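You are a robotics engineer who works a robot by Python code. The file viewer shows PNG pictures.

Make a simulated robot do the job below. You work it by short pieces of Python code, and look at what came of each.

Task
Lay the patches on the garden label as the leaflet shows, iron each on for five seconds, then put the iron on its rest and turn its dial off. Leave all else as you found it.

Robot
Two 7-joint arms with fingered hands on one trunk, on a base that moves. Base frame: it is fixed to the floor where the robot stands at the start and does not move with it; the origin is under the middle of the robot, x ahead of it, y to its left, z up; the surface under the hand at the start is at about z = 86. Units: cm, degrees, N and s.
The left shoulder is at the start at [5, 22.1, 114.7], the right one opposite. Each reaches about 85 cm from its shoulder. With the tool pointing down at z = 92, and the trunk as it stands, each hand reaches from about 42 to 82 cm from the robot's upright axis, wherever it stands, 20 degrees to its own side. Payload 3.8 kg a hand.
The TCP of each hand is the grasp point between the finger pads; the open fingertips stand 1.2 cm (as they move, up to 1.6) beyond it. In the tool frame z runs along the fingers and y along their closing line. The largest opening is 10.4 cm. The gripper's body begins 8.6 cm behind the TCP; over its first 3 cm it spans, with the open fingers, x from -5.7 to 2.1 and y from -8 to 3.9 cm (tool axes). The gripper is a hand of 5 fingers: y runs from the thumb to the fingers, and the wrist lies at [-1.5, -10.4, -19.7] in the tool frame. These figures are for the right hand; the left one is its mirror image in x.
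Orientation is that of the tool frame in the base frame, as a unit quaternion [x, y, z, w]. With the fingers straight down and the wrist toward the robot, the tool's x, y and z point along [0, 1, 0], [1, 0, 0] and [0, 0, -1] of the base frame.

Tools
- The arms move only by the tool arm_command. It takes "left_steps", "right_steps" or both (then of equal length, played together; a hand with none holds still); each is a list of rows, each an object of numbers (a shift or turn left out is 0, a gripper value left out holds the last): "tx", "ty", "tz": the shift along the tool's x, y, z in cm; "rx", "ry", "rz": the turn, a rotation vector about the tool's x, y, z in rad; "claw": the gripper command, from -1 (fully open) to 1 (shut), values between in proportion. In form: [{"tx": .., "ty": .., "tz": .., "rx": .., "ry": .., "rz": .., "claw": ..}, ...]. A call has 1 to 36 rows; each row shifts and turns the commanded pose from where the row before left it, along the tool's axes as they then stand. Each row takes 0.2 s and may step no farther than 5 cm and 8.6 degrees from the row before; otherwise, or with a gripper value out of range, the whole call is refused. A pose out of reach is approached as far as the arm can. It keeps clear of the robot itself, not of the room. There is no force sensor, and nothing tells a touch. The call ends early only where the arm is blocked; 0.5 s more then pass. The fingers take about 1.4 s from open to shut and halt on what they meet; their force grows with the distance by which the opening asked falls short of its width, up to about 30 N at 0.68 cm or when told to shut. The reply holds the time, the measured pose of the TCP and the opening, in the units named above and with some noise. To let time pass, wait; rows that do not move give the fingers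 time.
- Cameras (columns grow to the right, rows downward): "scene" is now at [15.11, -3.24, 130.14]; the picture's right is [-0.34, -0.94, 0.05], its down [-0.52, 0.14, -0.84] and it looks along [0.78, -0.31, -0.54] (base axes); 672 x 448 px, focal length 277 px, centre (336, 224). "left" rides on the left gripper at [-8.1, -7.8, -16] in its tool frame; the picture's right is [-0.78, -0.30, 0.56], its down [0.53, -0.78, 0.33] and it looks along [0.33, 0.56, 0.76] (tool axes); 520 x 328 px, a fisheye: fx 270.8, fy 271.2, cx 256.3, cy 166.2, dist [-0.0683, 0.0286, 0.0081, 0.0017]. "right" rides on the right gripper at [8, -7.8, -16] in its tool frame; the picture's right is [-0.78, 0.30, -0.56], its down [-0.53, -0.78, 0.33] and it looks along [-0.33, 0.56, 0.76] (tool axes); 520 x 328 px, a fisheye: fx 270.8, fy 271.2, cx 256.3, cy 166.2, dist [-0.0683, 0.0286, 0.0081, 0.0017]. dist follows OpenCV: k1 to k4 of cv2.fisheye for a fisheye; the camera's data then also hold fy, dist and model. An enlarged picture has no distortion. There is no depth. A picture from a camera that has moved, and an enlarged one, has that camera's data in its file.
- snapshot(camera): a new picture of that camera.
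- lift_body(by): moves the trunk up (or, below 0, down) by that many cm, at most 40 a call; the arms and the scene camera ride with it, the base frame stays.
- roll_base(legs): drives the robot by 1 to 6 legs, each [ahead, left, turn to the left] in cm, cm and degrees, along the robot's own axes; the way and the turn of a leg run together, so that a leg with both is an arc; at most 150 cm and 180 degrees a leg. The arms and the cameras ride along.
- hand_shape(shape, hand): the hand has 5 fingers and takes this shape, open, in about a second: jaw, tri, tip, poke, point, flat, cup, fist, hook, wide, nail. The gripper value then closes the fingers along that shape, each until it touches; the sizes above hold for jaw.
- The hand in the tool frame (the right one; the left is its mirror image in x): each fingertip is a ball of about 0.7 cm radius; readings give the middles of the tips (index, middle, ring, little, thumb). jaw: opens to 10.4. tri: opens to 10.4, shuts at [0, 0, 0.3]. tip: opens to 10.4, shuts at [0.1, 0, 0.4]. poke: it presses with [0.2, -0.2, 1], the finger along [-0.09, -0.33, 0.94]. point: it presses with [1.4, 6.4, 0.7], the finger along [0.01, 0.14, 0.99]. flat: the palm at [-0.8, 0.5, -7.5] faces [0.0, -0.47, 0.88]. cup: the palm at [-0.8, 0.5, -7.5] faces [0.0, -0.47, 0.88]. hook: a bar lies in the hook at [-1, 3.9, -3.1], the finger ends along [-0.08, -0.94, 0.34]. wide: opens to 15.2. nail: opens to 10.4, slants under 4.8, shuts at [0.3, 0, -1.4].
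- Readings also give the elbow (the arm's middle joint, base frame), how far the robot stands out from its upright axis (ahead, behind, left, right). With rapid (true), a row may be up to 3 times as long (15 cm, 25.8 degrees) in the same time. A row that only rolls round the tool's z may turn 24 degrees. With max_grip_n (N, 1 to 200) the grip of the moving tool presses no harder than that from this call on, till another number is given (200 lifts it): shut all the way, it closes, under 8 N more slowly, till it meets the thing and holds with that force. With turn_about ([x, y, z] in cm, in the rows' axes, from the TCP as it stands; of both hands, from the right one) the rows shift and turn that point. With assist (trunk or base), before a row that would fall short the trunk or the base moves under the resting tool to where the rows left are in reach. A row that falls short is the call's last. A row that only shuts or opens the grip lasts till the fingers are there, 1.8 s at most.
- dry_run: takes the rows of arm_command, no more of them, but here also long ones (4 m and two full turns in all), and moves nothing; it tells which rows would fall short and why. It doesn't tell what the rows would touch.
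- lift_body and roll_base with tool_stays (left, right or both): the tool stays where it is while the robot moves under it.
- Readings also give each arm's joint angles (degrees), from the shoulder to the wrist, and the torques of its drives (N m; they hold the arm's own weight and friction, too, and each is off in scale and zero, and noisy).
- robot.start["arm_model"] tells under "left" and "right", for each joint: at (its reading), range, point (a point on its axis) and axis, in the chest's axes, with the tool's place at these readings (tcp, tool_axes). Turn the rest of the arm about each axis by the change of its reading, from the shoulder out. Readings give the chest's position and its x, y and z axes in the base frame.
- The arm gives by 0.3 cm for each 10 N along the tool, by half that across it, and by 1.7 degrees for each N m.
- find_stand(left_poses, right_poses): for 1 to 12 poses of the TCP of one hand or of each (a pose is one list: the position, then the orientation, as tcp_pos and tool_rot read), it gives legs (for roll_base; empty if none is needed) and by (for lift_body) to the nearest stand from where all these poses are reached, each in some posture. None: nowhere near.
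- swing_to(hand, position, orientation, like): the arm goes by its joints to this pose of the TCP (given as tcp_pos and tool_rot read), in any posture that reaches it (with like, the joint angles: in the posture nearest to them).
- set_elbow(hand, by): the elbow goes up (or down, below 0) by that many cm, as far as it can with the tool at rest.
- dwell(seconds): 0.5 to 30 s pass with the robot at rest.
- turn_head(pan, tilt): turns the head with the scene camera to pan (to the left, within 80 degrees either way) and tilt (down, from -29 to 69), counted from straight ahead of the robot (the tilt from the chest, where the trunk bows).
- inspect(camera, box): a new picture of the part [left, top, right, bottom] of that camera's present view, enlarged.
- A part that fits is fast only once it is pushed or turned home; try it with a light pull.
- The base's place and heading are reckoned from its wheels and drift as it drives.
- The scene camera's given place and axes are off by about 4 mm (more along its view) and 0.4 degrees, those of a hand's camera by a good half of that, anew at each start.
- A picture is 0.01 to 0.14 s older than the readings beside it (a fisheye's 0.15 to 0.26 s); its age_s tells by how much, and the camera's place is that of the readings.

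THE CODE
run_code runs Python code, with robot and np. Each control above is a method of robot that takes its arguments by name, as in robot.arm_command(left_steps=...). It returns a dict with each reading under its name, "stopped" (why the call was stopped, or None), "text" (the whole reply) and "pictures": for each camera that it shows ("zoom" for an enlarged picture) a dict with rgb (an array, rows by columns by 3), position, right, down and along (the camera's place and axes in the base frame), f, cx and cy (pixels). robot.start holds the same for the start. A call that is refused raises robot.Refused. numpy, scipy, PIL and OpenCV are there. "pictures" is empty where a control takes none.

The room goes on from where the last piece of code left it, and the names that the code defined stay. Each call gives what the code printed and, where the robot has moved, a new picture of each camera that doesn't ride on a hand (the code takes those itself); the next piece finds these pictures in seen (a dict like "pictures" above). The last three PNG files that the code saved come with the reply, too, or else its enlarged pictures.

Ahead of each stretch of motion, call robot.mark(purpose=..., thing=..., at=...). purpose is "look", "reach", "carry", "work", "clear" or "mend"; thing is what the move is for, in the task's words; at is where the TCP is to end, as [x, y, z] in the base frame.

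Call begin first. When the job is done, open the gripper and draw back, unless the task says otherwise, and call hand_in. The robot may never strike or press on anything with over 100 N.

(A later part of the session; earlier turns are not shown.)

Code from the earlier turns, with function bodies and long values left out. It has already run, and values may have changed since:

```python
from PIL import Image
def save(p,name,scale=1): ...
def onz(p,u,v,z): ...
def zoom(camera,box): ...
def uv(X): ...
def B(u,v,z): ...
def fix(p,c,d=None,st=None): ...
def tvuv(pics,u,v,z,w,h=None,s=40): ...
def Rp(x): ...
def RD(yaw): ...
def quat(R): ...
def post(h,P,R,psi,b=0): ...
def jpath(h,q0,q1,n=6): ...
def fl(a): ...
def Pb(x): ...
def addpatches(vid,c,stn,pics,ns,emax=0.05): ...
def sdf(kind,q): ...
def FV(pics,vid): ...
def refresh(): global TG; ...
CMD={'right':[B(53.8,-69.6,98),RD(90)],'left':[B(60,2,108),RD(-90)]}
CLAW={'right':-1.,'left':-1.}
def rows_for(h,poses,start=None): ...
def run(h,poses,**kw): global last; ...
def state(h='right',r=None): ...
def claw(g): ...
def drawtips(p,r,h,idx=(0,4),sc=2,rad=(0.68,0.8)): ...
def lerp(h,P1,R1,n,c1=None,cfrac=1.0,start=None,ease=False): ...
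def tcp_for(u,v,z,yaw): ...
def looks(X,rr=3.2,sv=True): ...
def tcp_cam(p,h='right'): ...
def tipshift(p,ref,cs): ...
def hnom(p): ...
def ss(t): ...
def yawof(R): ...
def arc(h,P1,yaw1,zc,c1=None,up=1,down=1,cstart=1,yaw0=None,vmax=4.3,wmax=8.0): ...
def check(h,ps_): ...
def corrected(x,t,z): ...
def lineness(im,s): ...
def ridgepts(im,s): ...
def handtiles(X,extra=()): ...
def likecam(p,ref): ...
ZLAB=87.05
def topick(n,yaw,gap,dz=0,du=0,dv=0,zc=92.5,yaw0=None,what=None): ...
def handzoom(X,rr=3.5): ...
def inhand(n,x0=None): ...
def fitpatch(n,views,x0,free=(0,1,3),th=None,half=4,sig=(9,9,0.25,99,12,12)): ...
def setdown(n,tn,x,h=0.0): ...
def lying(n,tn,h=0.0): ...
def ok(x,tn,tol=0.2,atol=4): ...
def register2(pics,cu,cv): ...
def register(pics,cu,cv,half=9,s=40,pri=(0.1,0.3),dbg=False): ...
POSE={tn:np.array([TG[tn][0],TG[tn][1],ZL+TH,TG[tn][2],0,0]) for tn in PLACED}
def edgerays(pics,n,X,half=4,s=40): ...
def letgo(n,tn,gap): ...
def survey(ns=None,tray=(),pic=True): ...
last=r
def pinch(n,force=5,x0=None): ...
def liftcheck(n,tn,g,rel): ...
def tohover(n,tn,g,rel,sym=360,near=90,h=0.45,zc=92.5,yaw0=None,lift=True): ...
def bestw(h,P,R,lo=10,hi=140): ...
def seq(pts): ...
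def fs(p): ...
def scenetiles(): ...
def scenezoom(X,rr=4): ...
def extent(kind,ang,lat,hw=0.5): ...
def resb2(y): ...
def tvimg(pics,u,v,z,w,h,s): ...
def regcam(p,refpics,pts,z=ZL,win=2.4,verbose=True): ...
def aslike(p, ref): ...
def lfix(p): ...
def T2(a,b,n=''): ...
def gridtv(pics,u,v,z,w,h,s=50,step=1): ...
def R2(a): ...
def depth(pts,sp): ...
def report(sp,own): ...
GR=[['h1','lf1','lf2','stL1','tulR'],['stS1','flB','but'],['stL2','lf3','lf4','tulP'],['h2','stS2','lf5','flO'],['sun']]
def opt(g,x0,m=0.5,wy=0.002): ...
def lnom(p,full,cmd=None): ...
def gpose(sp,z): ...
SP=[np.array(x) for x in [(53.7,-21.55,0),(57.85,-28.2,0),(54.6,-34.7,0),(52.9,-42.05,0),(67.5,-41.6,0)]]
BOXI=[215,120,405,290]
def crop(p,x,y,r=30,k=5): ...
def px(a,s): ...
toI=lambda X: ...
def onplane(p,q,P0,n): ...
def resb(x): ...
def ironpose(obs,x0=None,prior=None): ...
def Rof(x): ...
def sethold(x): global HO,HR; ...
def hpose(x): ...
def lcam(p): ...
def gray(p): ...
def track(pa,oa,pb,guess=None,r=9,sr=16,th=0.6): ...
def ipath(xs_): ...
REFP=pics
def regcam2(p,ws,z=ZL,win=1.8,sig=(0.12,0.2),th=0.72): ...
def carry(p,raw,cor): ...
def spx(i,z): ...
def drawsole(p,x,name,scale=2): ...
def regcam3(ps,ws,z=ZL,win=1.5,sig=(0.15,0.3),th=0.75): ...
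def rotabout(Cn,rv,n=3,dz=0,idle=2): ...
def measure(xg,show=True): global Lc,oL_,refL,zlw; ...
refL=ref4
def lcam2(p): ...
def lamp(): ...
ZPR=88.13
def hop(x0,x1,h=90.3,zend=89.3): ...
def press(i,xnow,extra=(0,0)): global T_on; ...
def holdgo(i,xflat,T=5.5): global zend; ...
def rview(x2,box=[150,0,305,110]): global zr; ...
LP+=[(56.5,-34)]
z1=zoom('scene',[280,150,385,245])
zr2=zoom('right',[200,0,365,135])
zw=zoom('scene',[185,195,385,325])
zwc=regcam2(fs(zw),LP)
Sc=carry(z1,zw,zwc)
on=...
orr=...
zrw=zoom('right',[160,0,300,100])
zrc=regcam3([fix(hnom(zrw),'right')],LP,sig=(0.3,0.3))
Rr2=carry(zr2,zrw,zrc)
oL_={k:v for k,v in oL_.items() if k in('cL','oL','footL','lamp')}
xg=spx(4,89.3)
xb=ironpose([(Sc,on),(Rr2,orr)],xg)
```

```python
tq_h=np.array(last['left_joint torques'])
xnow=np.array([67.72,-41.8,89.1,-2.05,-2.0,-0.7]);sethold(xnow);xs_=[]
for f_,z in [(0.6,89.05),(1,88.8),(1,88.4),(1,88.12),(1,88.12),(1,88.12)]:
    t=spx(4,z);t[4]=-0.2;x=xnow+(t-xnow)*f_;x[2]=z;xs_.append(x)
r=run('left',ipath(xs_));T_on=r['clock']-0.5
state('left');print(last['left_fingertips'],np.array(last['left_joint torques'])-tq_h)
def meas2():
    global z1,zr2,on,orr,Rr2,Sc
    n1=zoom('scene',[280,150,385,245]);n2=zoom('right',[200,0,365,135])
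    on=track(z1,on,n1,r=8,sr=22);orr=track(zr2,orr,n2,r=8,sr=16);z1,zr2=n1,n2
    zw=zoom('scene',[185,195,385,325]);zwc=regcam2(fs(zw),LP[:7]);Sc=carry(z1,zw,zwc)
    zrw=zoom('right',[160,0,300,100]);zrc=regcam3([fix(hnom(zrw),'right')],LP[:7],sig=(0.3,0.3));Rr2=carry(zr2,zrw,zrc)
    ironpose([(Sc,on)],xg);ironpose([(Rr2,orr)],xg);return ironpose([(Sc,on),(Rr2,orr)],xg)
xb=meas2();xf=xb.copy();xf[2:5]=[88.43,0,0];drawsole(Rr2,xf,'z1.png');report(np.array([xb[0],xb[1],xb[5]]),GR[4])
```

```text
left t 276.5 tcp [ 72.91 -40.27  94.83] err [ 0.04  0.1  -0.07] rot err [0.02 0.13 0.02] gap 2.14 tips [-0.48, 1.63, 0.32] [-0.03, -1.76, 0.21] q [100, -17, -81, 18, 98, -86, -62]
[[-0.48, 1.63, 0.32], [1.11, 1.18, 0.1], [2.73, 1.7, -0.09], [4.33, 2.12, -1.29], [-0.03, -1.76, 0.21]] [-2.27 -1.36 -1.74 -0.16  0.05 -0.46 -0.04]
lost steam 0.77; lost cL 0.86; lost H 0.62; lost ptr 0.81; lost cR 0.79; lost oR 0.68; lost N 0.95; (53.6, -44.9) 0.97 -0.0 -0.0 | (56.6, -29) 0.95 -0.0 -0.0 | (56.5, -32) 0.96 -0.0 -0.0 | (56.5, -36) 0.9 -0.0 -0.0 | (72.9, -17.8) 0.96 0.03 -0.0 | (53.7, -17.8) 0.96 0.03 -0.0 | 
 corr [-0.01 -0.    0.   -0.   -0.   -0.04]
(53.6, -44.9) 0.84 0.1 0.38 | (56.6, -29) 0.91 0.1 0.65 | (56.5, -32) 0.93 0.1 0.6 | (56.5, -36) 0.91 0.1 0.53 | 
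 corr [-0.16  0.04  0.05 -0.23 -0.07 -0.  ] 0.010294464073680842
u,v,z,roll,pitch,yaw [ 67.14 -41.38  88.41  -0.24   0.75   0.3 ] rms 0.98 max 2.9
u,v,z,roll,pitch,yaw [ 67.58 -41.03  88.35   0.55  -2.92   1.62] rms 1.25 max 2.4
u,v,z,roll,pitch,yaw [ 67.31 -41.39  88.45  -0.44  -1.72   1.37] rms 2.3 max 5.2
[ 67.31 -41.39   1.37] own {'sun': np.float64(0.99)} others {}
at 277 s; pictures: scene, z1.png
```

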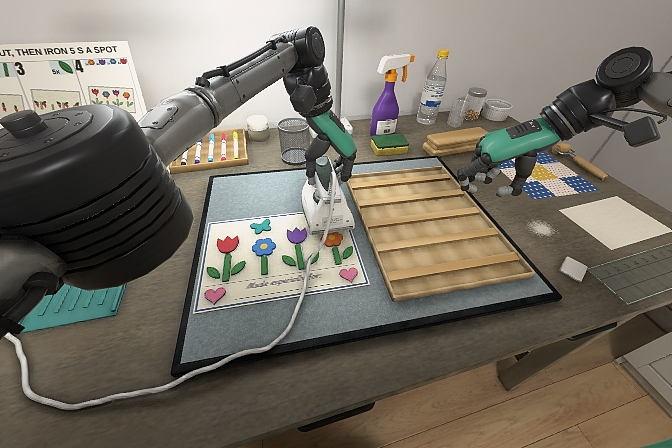

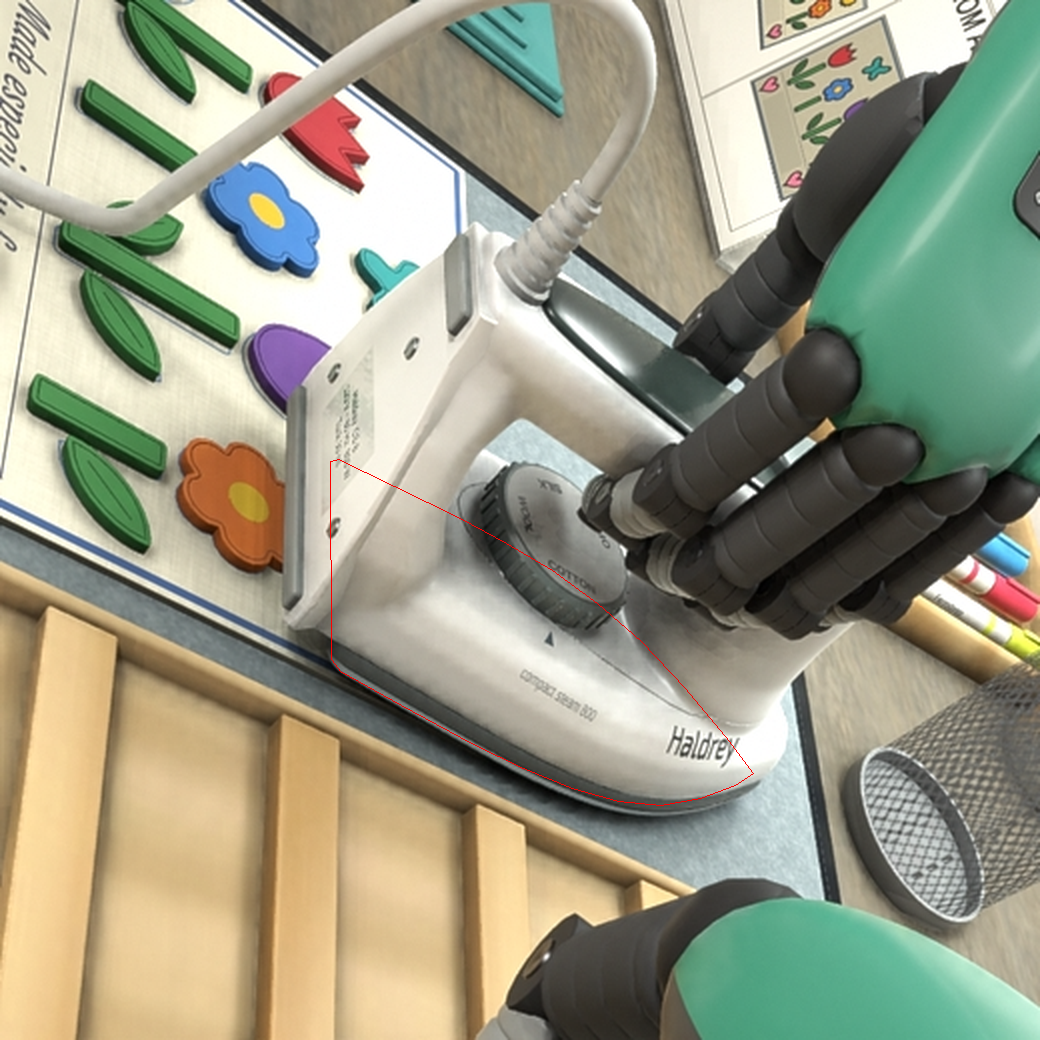

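```python
orr={k:px(v,2) for k,v in dict(H=(667,753),y=(739,738),ptr=(549,640),cR=(523,674),oR=(593,717),N=(591,589),scU=(411,347),scR=(334,527),scL=(335,373)).items()}
ironpose([(Rr2,orr)],xg);xb=ironpose([(Sc,on),(Rr2,orr)],xg)
new=zoom('left',BOXI);oL_=track(refL,oL_,new,sr=12);refL=new;ironpose([(lcam(refL),oL_)],xg)
z3=zoom('right',[225,65,345,115]);xf=xb.copy();xf[2:5]=[88.43,0,0];drawsole(carry(z3,zr2,Rr2),xf,'z1.png')
```

```text
u,v,z,roll,pitch,yaw [ 67.17 -41.46  88.41  -0.62   0.66   0.27] rms 0.41 max 0.9
u,v,z,roll,pitch,yaw [ 67.2  -41.41  88.37  -0.43   0.57   0.25] rms 0.77 max 3.0
lost footL 0.93; lost heelL 0.56; u,v,z,roll,pitch,yaw [ 67.4  -41.64  88.52  -1.94  -1.89  -0.17] rms 0.0 max 0.0
at 277 s; pictures: z1.png
```

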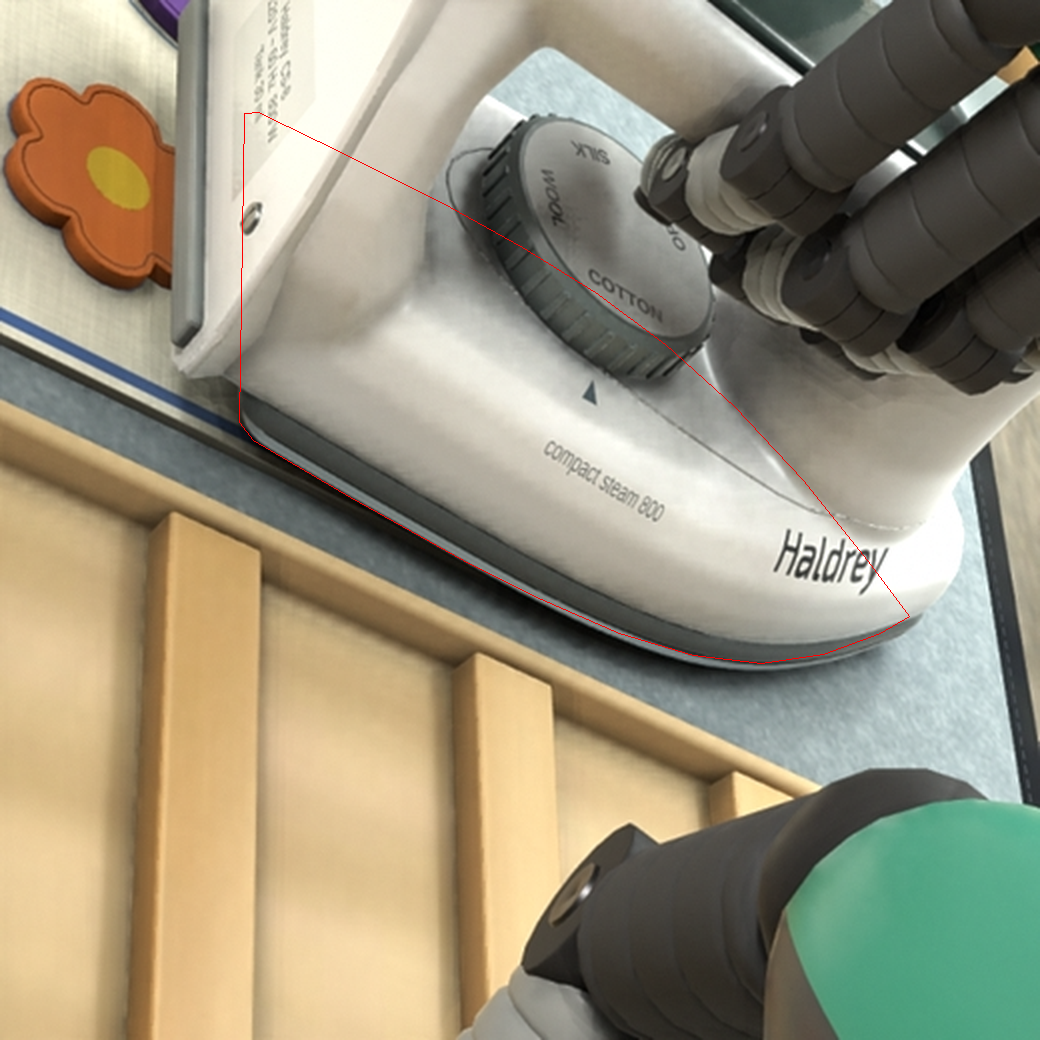

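```python
r=run('left',rotabout(B(71.6,-41.4,88.2),(0.3,-0.6,0),n=2,dz=-0.17,idle=4))
T_on=r['clock']-0.7
state('left');print(last['left_fingertips'],np.array(last['left_joint torques'])-tq_h)
xb=meas2()
z3=zoom('right',[225,65,345,115]);xf=xb.copy();xf[2:5]=[88.43,0,0];drawsole(carry(z3,zr2,Rr2),xf,'z1.png')
```

```text
left t 277.8 tcp [ 72.91 -40.51  94.93] err [ 0.11 -0.1   0.19] rot err [ 0.21  0.09 -0.21] gap 2.15 tips [-0.48, 1.63, 0.32] [0.02, -1.67, 0.18] q [100, -17, -82, 20, 98, -86, -62]
[[-0.48, 1.63, 0.32], [1.11, 1.18, 0.1], [2.73, 1.7, -0.09], [4.45, 1.95, -1.28], [0.02, -1.67, 0.18]] [-2.26 -0.58 -1.72  0.   -0.01 -0.19 -0.03]
(53.6, -44.9) 0.96 -0.0 -0.0 | (56.6, -29) 0.94 -0.0 -0.0 | (56.5, -32) 0.94 -0.0 -0.0 | (56.5, -36) 0.89 -0.0 -0.03 | (72.9, -17.8) 0.95 0.03 -0.03 | (53.7, -17.8) 0.96 0.03 -0.0 | 
 corr [ 0.    0.   -0.    0.   -0.02 -0.04]
(53.6, -44.9) 0.85 0.12 0.4 | (56.6, -29) 0.91 0.12 0.68 | (56.5, -32) 0.93 0.12 0.62 | (56.5, -36) 0.9 0.12 0.55 | 
 corr [-0.18  0.06  0.04 -0.23 -0.07  0.  ] 0.011318924944895059
u,v,z,roll,pitch,yaw [ 67.07 -41.58  88.43  -0.06   1.25   1.25] rms 1.04 max 3.0
u,v,z,roll,pitch,yaw [ 67.06 -41.67  88.45  -0.47   1.19   0.97] rms 0.41 max 0.9
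u,v,z,roll,pitch,yaw [ 67.1  -41.6   88.41  -0.3    1.17   1.07] rms 0.82 max 3.2
at 278 s; pictures: scene, z1.png
```

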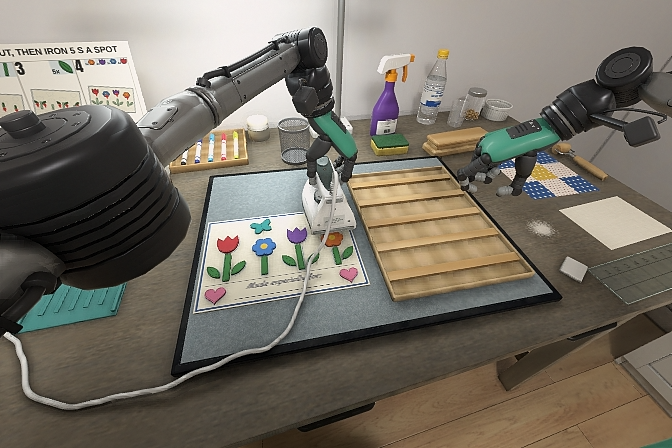

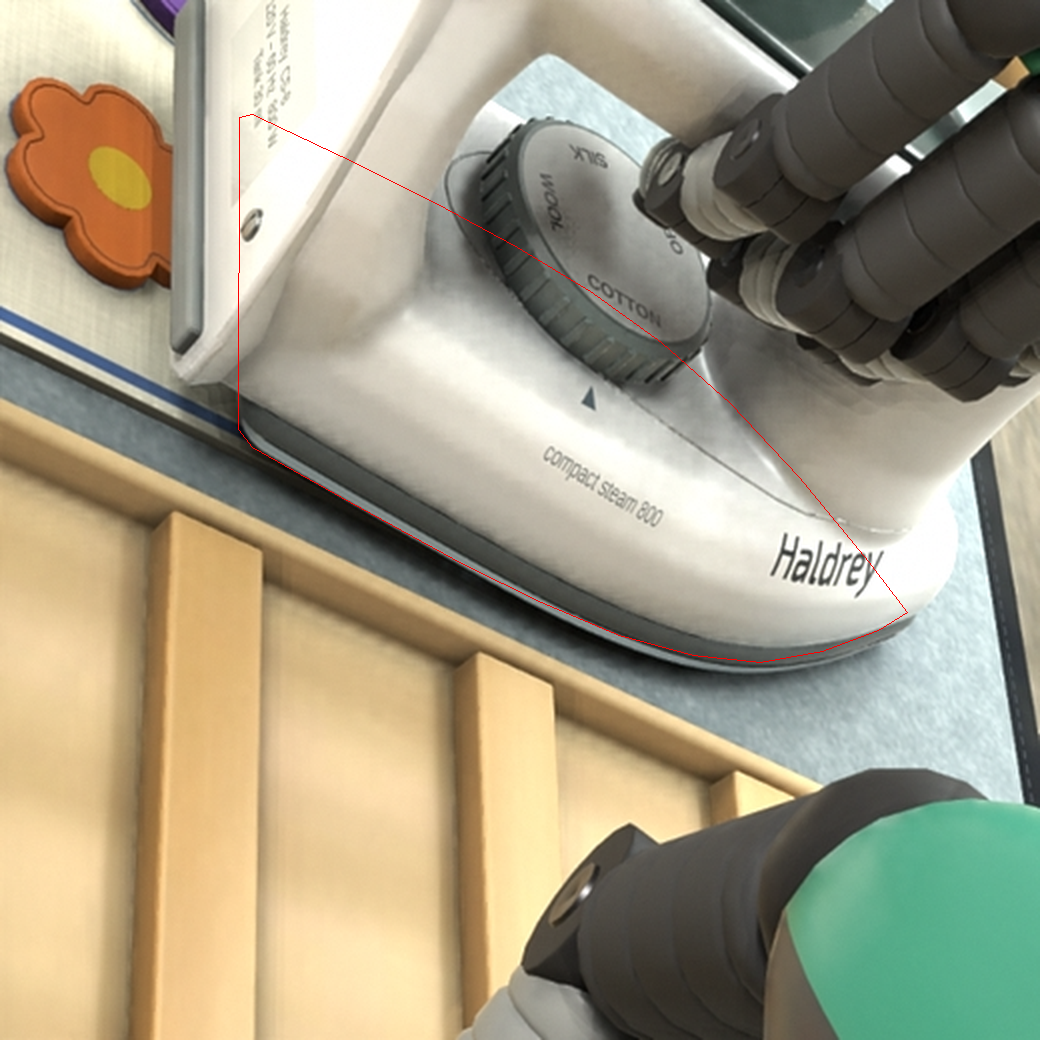

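```python
P_,R_=CMD['left']
n=int(round((282.2-last['clock'])/0.2))
r=run('left',[(P_,R_,None)]*n);print('held till',r['clock']);state('left')
xb=meas2()
xflat=xb.copy();xflat[2]-=0.22;sethold(xflat)
XR=np.array([57.8,1.35,87.0,0,0,1.8])
from scipy.interpolate import CubicSpline
way=np.array([[xflat[0],xflat[1]],[61.5,-39.8],[57,-33.5],[55.2,-23],[55,-12],[55.9,-3.8],[57.6,1.2]])
d=np.r_[0,np.cumsum(np.linalg.norm(np.diff(way,axis=0),axis=1))];cs=CubicSpline(d,way)
w=np.r_[0,0.15,1.2,2.4,3.3,[3.8]*9,3.5,2.8,2.0,1.2,0.5];s_=np.cumsum(w)/w.sum()*d[-1]
zz=np.r_[89.0,90.2,91.2,91.8,[92]*9,91.9,91.5,90.8,90.0,89.2,88.6]
xs_=[np.r_[cs(s1),z,xflat[3:]*max(0,1-s1/8)+np.array([0,0,1.8])*s1/d[-1]] for s1,z in zip(s_,zz)]
ps_=ipath(xs_+[xs_[-1]]*2);print(d[-1],len(ps_),check('left',ps_))
robot.mark(purpose='carry',thing='iron',at=[float(x) for x in hpose(XR)[0]])
r=run('left',ps_)
state('left');print(last['left_fingertips'])
z1=zoom('scene',[0,185,195,330]);save(z1,'z1.png',2.2)
refL=zoom('left',BOXI);save(refL,'z2.png',1.8)
lf=robot.snapshot(camera='left')['pictures']['left'];save(lf,'z3.png',2)
```

```text
held till 282.3
left t 282.3 tcp [ 72.92 -40.52  94.92] err [ 0.12 -0.11  0.18] rot err [ 0.08  0.07 -0.08] gap 2.15 tips [-0.6, 1.55, 0.16] [-0.07, -1.69, 0.18] q [100, -17, -82, 20, 98, -86, -62]
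(53.6, -44.9) 0.96 -0.03 -0.0 | (56.6, -29) 0.96 -0.0 -0.0 | (56.5, -32) 0.95 -0.0 -0.0 | (56.5, -36) 0.91 -0.0 -0.0 | (72.9, -17.8) 0.96 -0.0 -0.0 | (53.7, -17.8) 0.97 -0.0 -0.0 | 
 corr [-0.   -0.    0.    0.01 -0.   -0.02]
(53.6, -44.9) 0.86 0.12 0.4 | (56.6, -29) 0.91 0.1 0.68 | (56.5, -32) 0.91 0.12 0.62 | (56.5, -36) 0.9 0.12 0.55 | 
 corr [-0.19  0.05  0.03 -0.24 -0.06  0.04] 0.014059955641670285
u,v,z,roll,pitch,yaw [ 67.05 -41.73  88.43  -0.47   1.53   1.89] rms 1.03 max 2.9
u,v,z,roll,pitch,yaw [ 67.02 -41.82  88.47  -0.83   1.44   1.81] rms 0.52 max 1.1
u,v,z,roll,pitch,yaw [ 67.06 -41.74  88.43  -0.66   1.41   1.79] rms 0.83 max 3.0
48.81987491964209 21 True
left t 286.6 tcp [63.32  2.38 95.21] err [ 0.15 -0.08 -0.08] rot err [-0.22 -0.02 -0.23] gap 2.18 tips [-0.48, 1.6, 0.26] [-0.07, -1.69, 0.18] q [91, 66, -76, 92, 102, -90, -72]
[[-0.48, 1.6, 0.26], [0.98, 1.14, 0.02], [2.81, 1.63, -0.15], [4.37, 1.9, -1.24], [-0.07, -1.69, 0.18]]
at 287 s; pictures: scene, z1.png, z2.png, z3.png
```

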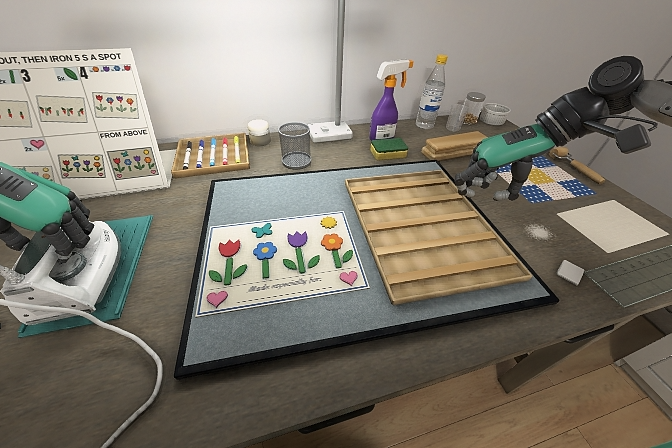

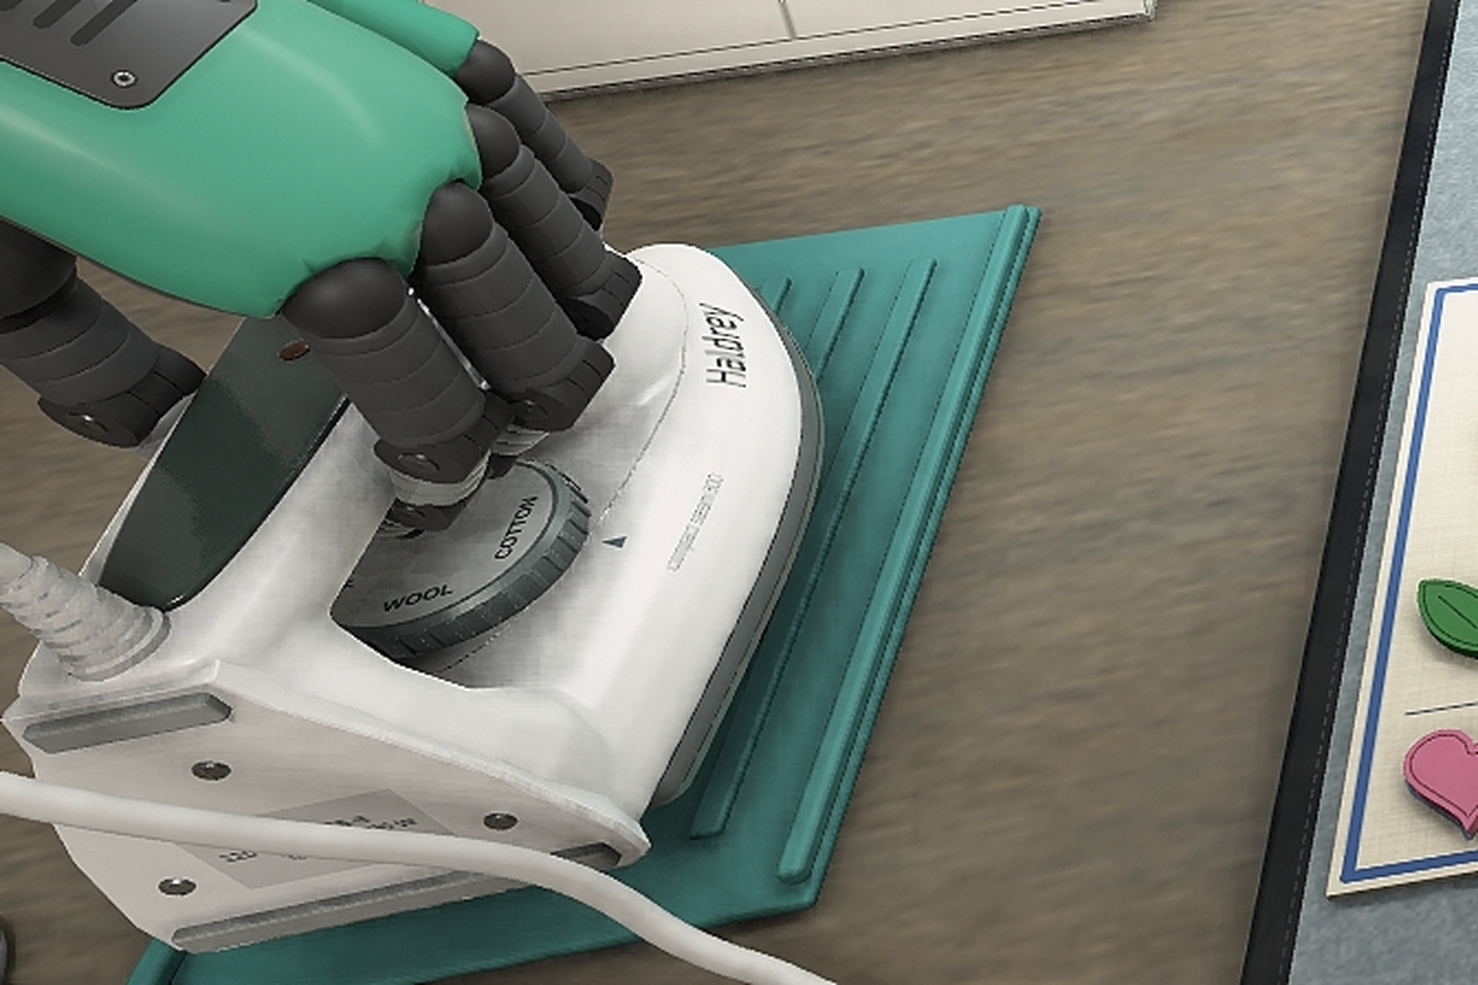

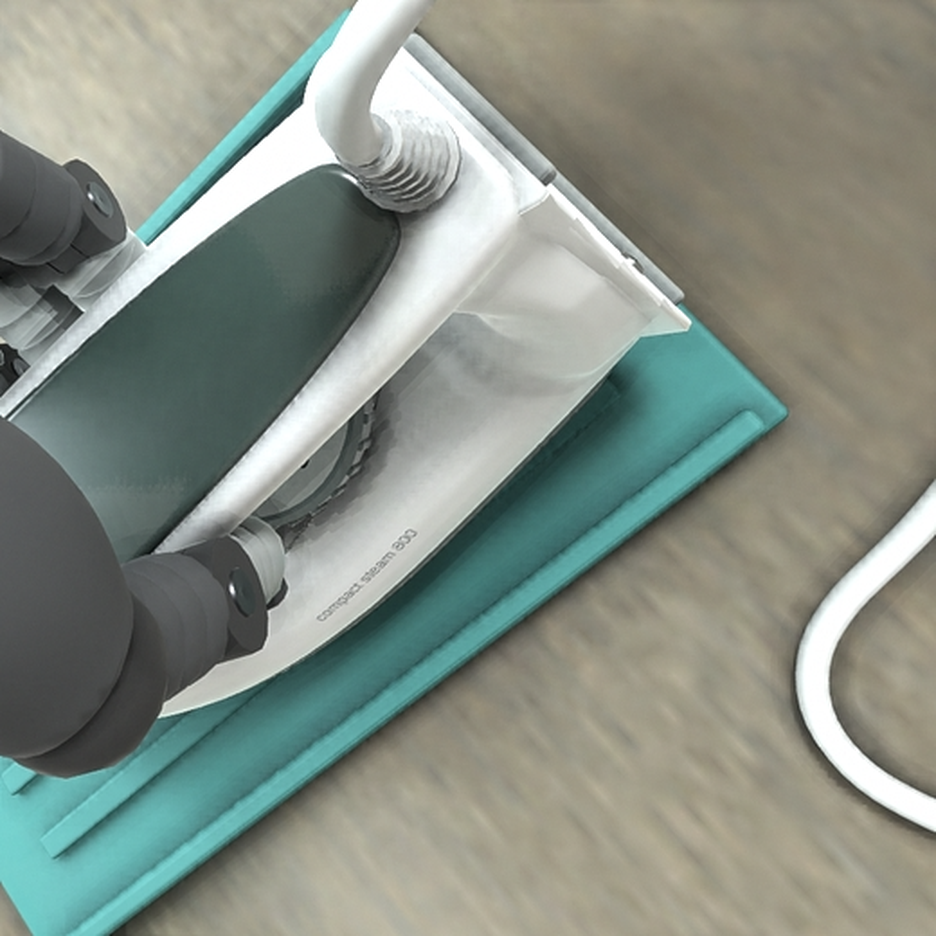

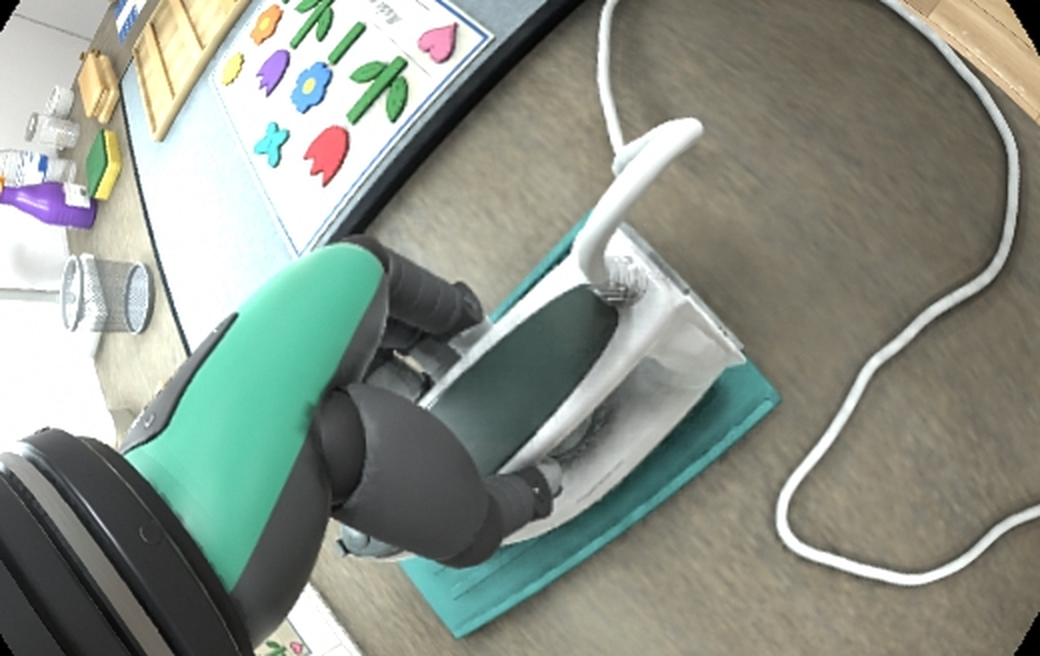

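```python
POSE0={k:np.array(v).copy() for k,v in POSE.items()}
survey(pic=False)
print({n:np.round(np.array(POSE[n])[:4]-POSE0[n][:4],2).tolist() for n in POSE0})
picsN,info=scenetiles()
a=np.asarray(tvuv(REFP,63.3,-31.4,88.43,30,22,30));b=np.asarray(tvuv(picsN,63.3,-31.4,88.43,30,22,30))
Image.fromarray(np.vstack([a,b])).save('z1.png')
for n in ['h1','tulR','flB','but','tulP','flO','sun','h2','stL1','lf3']:
    u_,v_=POSE[n][:2];y=int(330-(u_-63.3)*30);x=int(450-(v_+31.4)*30)
    print(n,a[y-8:y+8,x-8:x+8].mean((0,1)).round(),b[y-8:y+8,x-8:x+8].mean((0,1)).round())
print('label',a[100:130,400:560].mean((0,1)).round(),b[100:130,400:560].mean((0,1)).round())
zw=zoom('scene',[185,195,385,325]);zwc=regcam2(fs(zw),LP[:7]);Sc=carry(z1,zw,zwc)
on={k:px(v,2.2) for k,v in dict(lamp=(294,351),H=(745,383),y=(700,307),ptr=(617,543),cR=(673,568),oR=(714,477),N=(529,502),scU=(211,770),scR=(500,821),scL=(177,887),pTR=(390,789)).items()}
xs=ironpose([(Sc,on)],XR)
ol={k:px(v,1.8) for k,v in dict(heelL=(690,325),cL=(320,618),oL=(411,535),footL=(548,179)).items()}
xb=ironpose([(Sc,on),(lcam(refL),ol)],XR)
print('rest corner',uv(onz(Sc,813/2.2,903/2.2,86.75)),uv(onz(Sc,1041/2.2,209/2.2,86.75)))
```

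```text
stL1 off [-0.07 -0.09 -1.28] 0.015 | stL2 off [0.09 0.14 1.5 ] 0.013 | stS1 off [ 0.15 -0.02 -0.79] 0.013 | stS2 off [-0.05 -0.12 -0.28] 0.009 | lf2 off [ 0.2   0.09 -0.43] 0.015 | lf4 off [-0.06 -0.18 -1.89] 0.021 | lf5 off [ 0.1  -0.19 -0.36] 0.021 | lf3 off [ 0.18  0.02 -0.08] 0.013 | lf1 off [-0.08 -0.01 -1.08] 0.021 | flB off [ 0.09 -0.05 -0.69] 0.024 | tulP off [ 0.22  0.05 -1.46] 0.026 | tulR off [0.21 0.11 2.84] 0.027 | flO off [ 0.04 -0.07 -0.62] 0.017 | sun off [ 0.01 -0.04  0.13] 0.032 | but off [-0.02 -0.13 -0.42] 0.023 | h1 off [0.1  0.   1.17] 0.03 | h2 off [0.06 0.04 0.19] 0.029 | 
{'stL1': [0.0, -0.01, 0.0, 0.11], 'stL2': [0.01, -0.01, 0.0, 0.23], 'stS1': [-0.11, 0.01, 0.0, -0.6], 'stS2': [0.0, -0.01, 0.0, 0.07], 'lf2': [0.0, 0.0, 0.0, -0.06], 'lf4': [0.01, -0.01, 0.0, 0.0], 'lf5': [-0.01, 0.0, 0.0, 0.02], 'lf3': [-0.0, -0.0, 0.0, 0.1], 'lf1': [0.02, 0.03, 0.0, -0.04], 'flB': [0.01, 0.0, 0.0, -0.45], 'tulP': [0.01, 0.02, 0.0, -0.06], 'tulR': [0.11, 0.01, 0.0, 2.57], 'flO': [-0.0, -0.0, 0.0, -0.28], 'sun': [0.0, 0.0, 0.0, 0.0], 'but': [0.02, -0.0, 0.0, -0.64], 'h1': [0.0, 0.0, 0.0, 0.0], 'h2': [-0.01, -0.01, 0.0, -0.61]}
h1 [192. 110. 136.] [191. 109. 135.]
tulR [156.  55.  58.] [159.  56.  60.]
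flB [187. 154.  48.] [202. 168.  54.]
but [ 53. 131. 128.] [ 54. 132. 130.]
tulP [102.  70. 133.] [102.  70. 134.]
flO [191. 157.  49.] [191. 157.  50.]
sun [201. 166.  54.] [201. 166.  54.]
h2 [220. 131. 158.] [219. 130. 158.]
stL1 [ 66. 120.  69.] [ 71. 129.  74.]
lf3 [ 63. 115.  66.] [ 63. 115.  66.]
label [216. 211. 192.] [216. 212. 192.]
(53.6, -44.9) 0.97 -0.0 -0.0 | (72.9, -45) 0.95 -0.0 -0.0 | (56.6, -29) 0.94 -0.0 -0.0 | (56.5, -32) 0.95 -0.0 -0.0 | (56.5, -36) 0.95 -0.0 -0.0 | (72.9, -17.8) 0.96 0.03 -0.0 | (53.7, -17.8) 0.97 0.03 -0.0 | 
 corr [-0.01 -0.   -0.   -0.    0.   -0.03]
u,v,z,roll,pitch,yaw [57.97  0.88 88.58 -1.92 -1.15  2.83] rms 0.73 max 2.4
u,v,z,roll,pitch,yaw [57.92  0.73 88.69 -2.4  -0.97  2.84] rms 1.73 max 6.2
rest corner [56.26 -5.5  86.75] [80.5  -4.68 86.75]
at 287 s; pictures: z1.png
```

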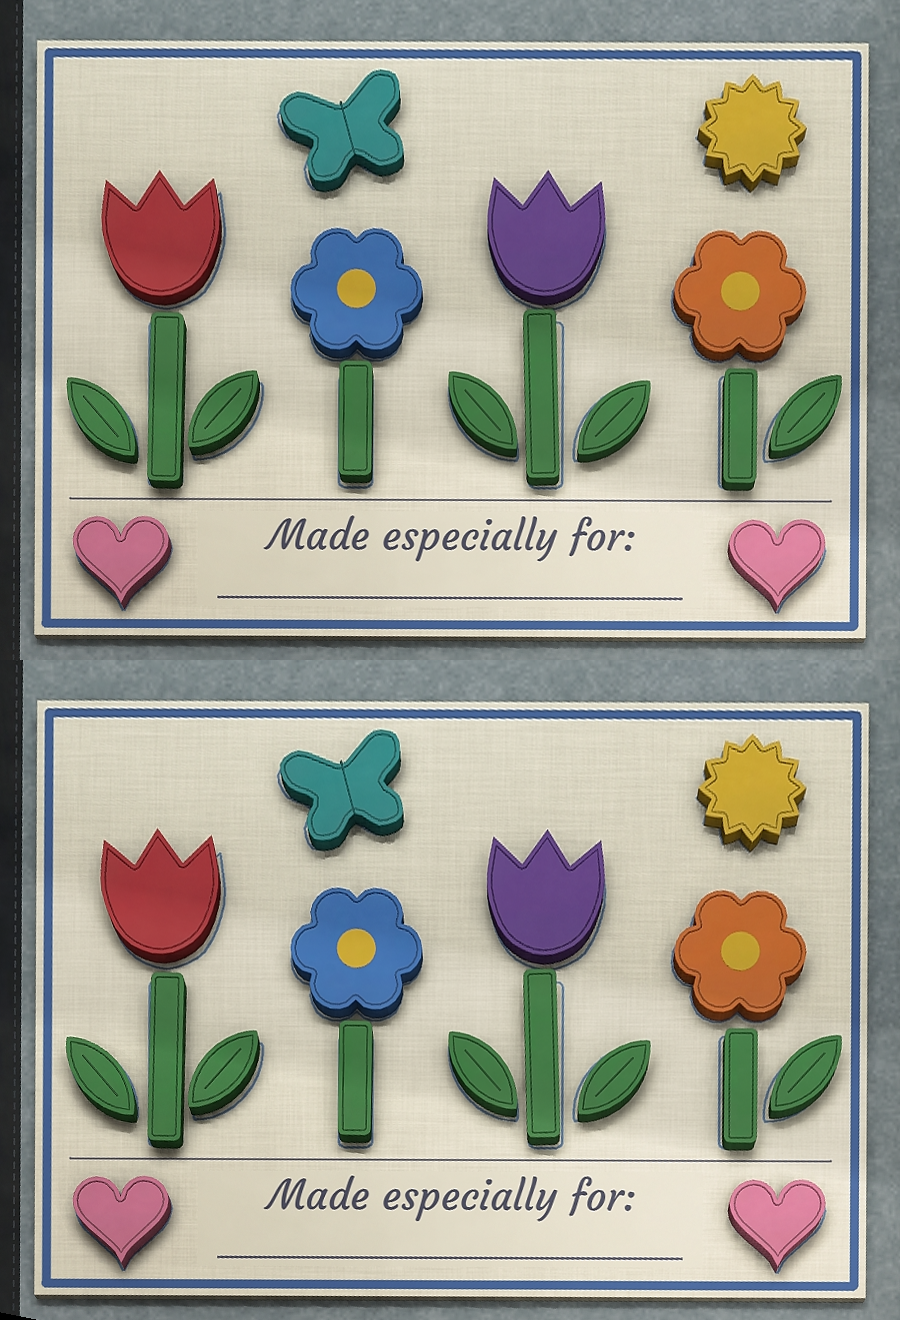

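```python
print(CMD['right'][0],yawof(CMD['right'][1]),CLAW)
state('right')
```

```text
[ 46.51 -79.4   97.  ] 70.0 {'right': 0.3653846153846154, 'left': 1.0}
right t 286.6 tcp [ 61.81 -67.95  96.67] err [-0.19  0.05 -0.33] rot err [-0.24 -0.1  -0.16] gap 3.24 tips [0.19, 2.38, -1.47] [0.17, -2.39, -1.57] q [102, 81, -92, 92, 123, -74, -63]
at 287 s; pictures: none, as the robot has not moved
```

```python
def run2(pl_,pr_,**kw):
    global last
    n=max(len(pl_),len(pr_));pl_=pl_+[(pl_[-1][0],pl_[-1][1],None)]*(n-len(pl_));pr_=pr_+[(pr_[-1][0],pr_[-1][1],None)]*(n-len(pr_))
    r=robot.arm_command(left_steps=rows_for('left',pl_),right_steps=rows_for('right',pr_),**kw);last=r
    for h,ch in(('left',pl_),('right',pr_)):
        CMD[h]=[ch[-1][0].copy(),ch[-1][1].copy()]
        for c in ch:
            if c[2] is not None: CLAW[h]=c[2]
    if r['stopped']: print(r['text']);raise RuntimeError('stopped')
    return r
xnow=np.array([57.95,0.82,88.62,-2.1,-1.1,2.85]);sethold(xnow);xs_=[]
for f_,z in [(0.45,88.3),(0.9,87.8),(1,87.35),(1,87.05),(1,86.88)]:
    x=xnow+(XR-xnow)*f_;x[2]=z;xs_.append(x)
pl_=ipath(xs_)
Rt=RD(75);Pt=B(POSE['sun'][0],POSE['sun'][1],ZLAB+0.08)-Rt@np.array([0.25,0.15,0])
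pr_=arc('right',Pt+[0,0,1.0],75,96.0,claw(4.3),up=0,down=1)+[(Pt+[0,0,1.0],Rt,None)]
print(check('right',pr_),[np.round(uv(p[0]),1).tolist() for p in pr_])
robot.mark(purpose='carry',thing='iron',at=fl(hpose(XR)[0]))
r=run('left',pl_,max_grip_n=200);state('left')
robot.mark(purpose='look',thing='sun patch (try whether it holds)',at=fl(Pt))
r=run('right',pr_);state('right')
za,zb=looks(B(POSE['sun'][0],POSE['sun'][1],88.3),3.6)
z1=zoom('scene',[0,185,195,330]);save(z1,'z3.png',2.2)
```

```text
True [[62.4, -66.9, 96.4], [63.2, -64.1, 96.0], [64.4, -60.4, 96.0], [65.5, -56.7, 96.0], [66.7, -53.0, 96.0], [67.9, -49.3, 96.0], [69.0, -45.6, 94.8], [69.9, -42.8, 92.1], [70.2, -41.7, 89.4], [70.2, -41.7, 88.1], [70.2, -41.7, 88.1]]
left t 287.8 tcp [63.2   2.6  93.69] err [ 0.02 -0.05  0.2 ] rot err [-0.05 -0.13 -0.17] gap 2.14 tips [-0.59, 1.61, 0.31] [-0.07, -1.69, 0.18] q [90, 65, -77, 91, 100, -90, -73]
right t 290.3 tcp [ 70.17 -41.72  87.99] err [-0.06 -0.02 -0.14] rot err [-0.12 -0.23 -0.29] gap 4.17 tips [0.18, 2.85, -1.46] [0.21, -2.83, -1.52] q [95, 43, -97, 84, 113, -51, -44]
at 290 s; pictures: scene, z1.png, z2.png, z3.png
```

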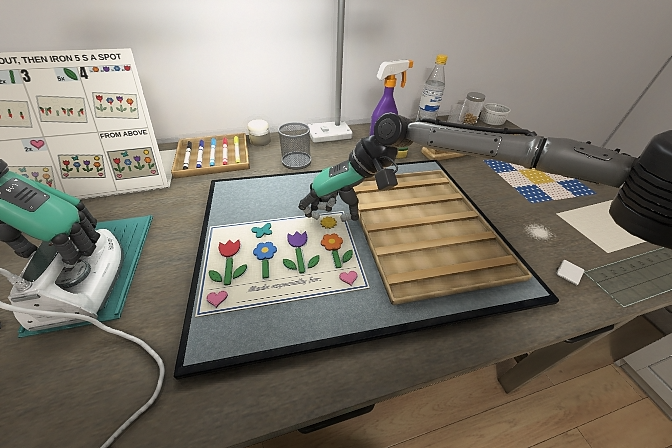

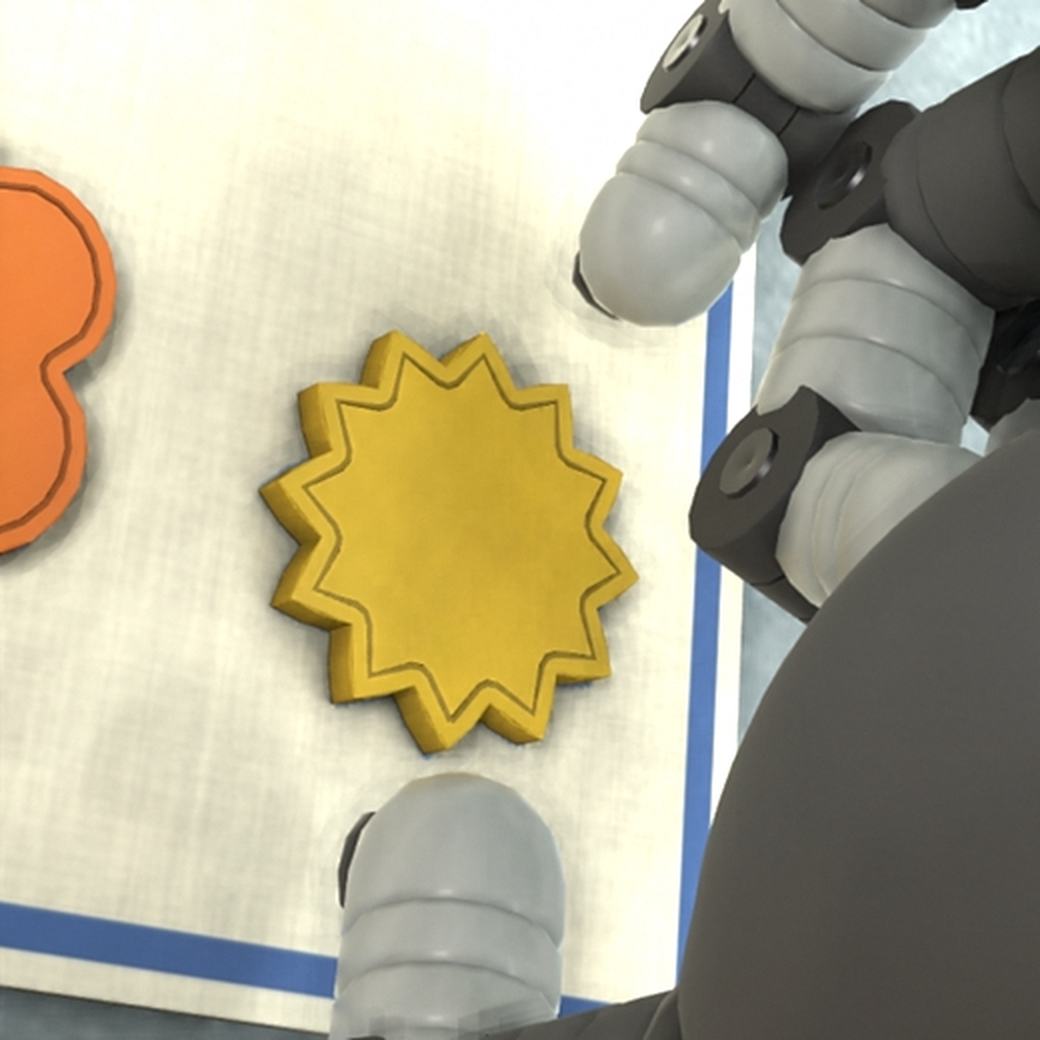

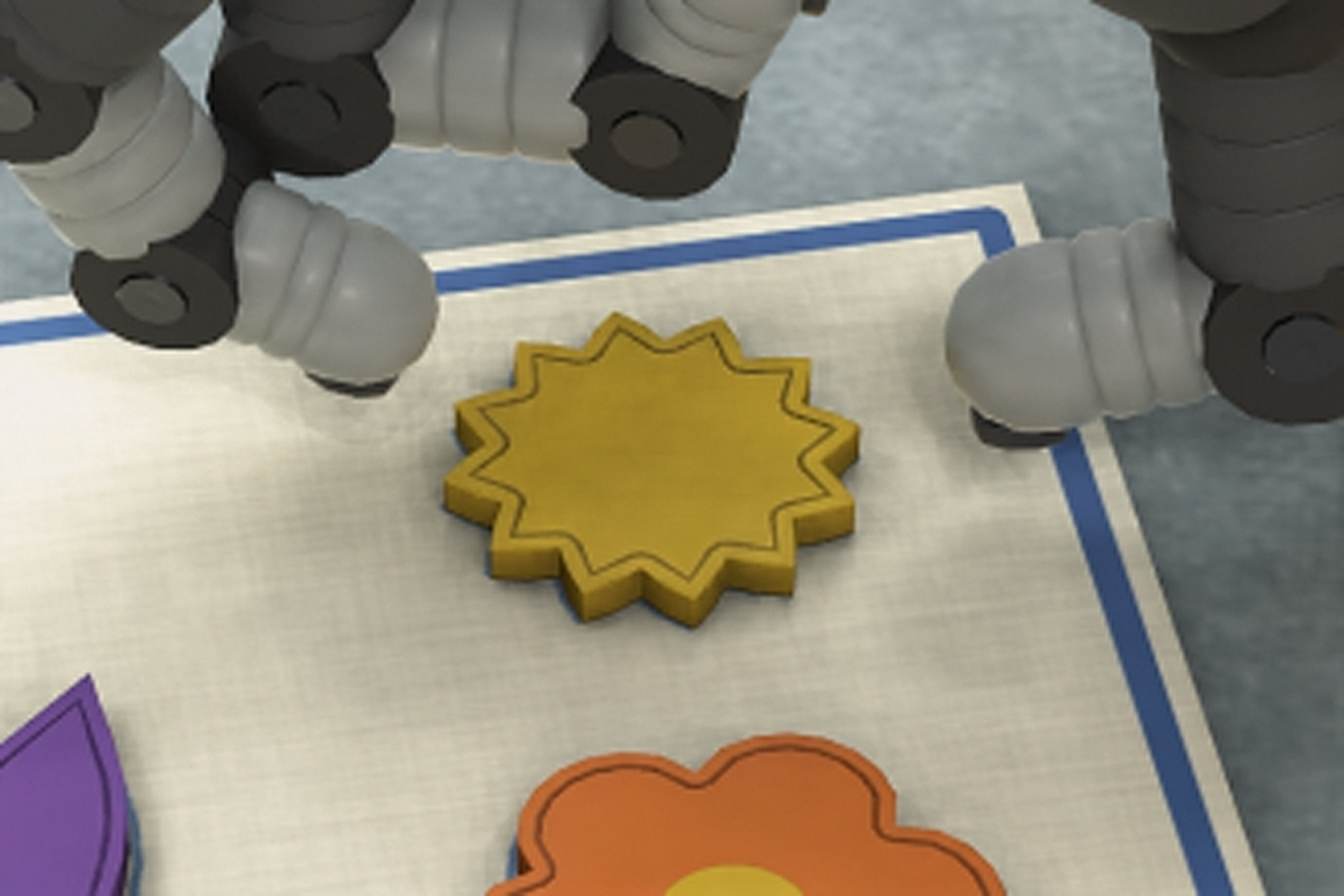

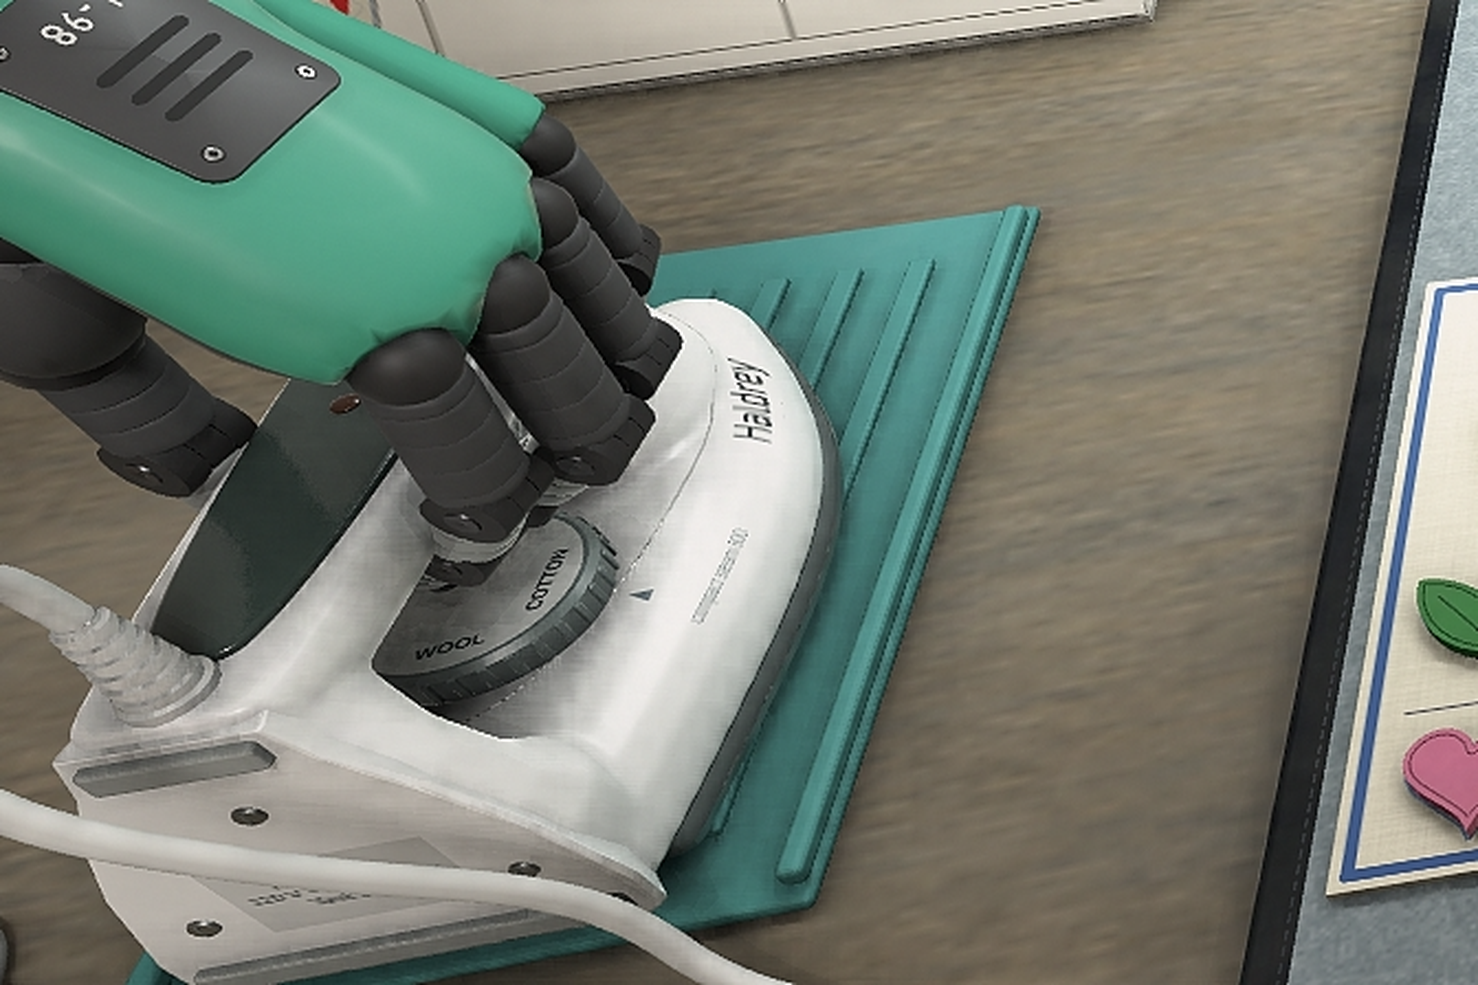

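```python
Pt2=Pt+[0,0,0.06]
r=run('right',[(Pt+[0,0,0.4],Rt,None),(Pt2,Rt,None),(Pt2,Rt,None)]);state('right')
Xs=B(POSE['sun'][0],POSE['sun'][1],88.3)
za0,zb0=looks(Xs,3.6,sv=False)
r=run('right',[(Pt2,Rt,1.0)],max_grip_n=2.5);g0=last['right_finger_gap'];print(g0)
for k in range(5):
    if g0<3.45 and k>0 and abs(g0-gp)<0.13: break
    gp=g0;run('right',[(Pt2,Rt,None)]);g0=last['right_finger_gap'];print(g0)
state('right')
za1,zb1=looks(Xs,3.6,sv=False)
Image.fromarray(np.vstack([np.asarray(zb0['rgb']),np.asarray(zb1['rgb'])]).astype(np.uint8)).resize((1008,1344)).save('z1.png')
Image.fromarray(np.hstack([np.asarray(za0['rgb']),np.asarray(za1['rgb'])]).astype(np.uint8)).resize((1560,780)).save('z2.png')
```

```text
right t 291.1 tcp [ 70.09 -41.76  87.13] err [-0.13 -0.06 -0.06] rot err [-0.12 -0.23 -0.29] gap 4.17 tips [0.18, 2.85, -1.46] [0.21, -2.83, -1.52] q [94, 43, -97, 84, 113, -51, -44]
3.12
3.11
right t 293.4 tcp [ 70.09 -41.76  87.16] err [-0.13 -0.06 -0.03] rot err [-0.01 -0.23 -0.29] gap 3.11 tips [0.17, 2.34, -1.34] [0.16, -2.19, -1.47] q [94, 43, -97, 84, 113, -51, -44]
at 293 s; pictures: scene, z1.png, z2.png
```

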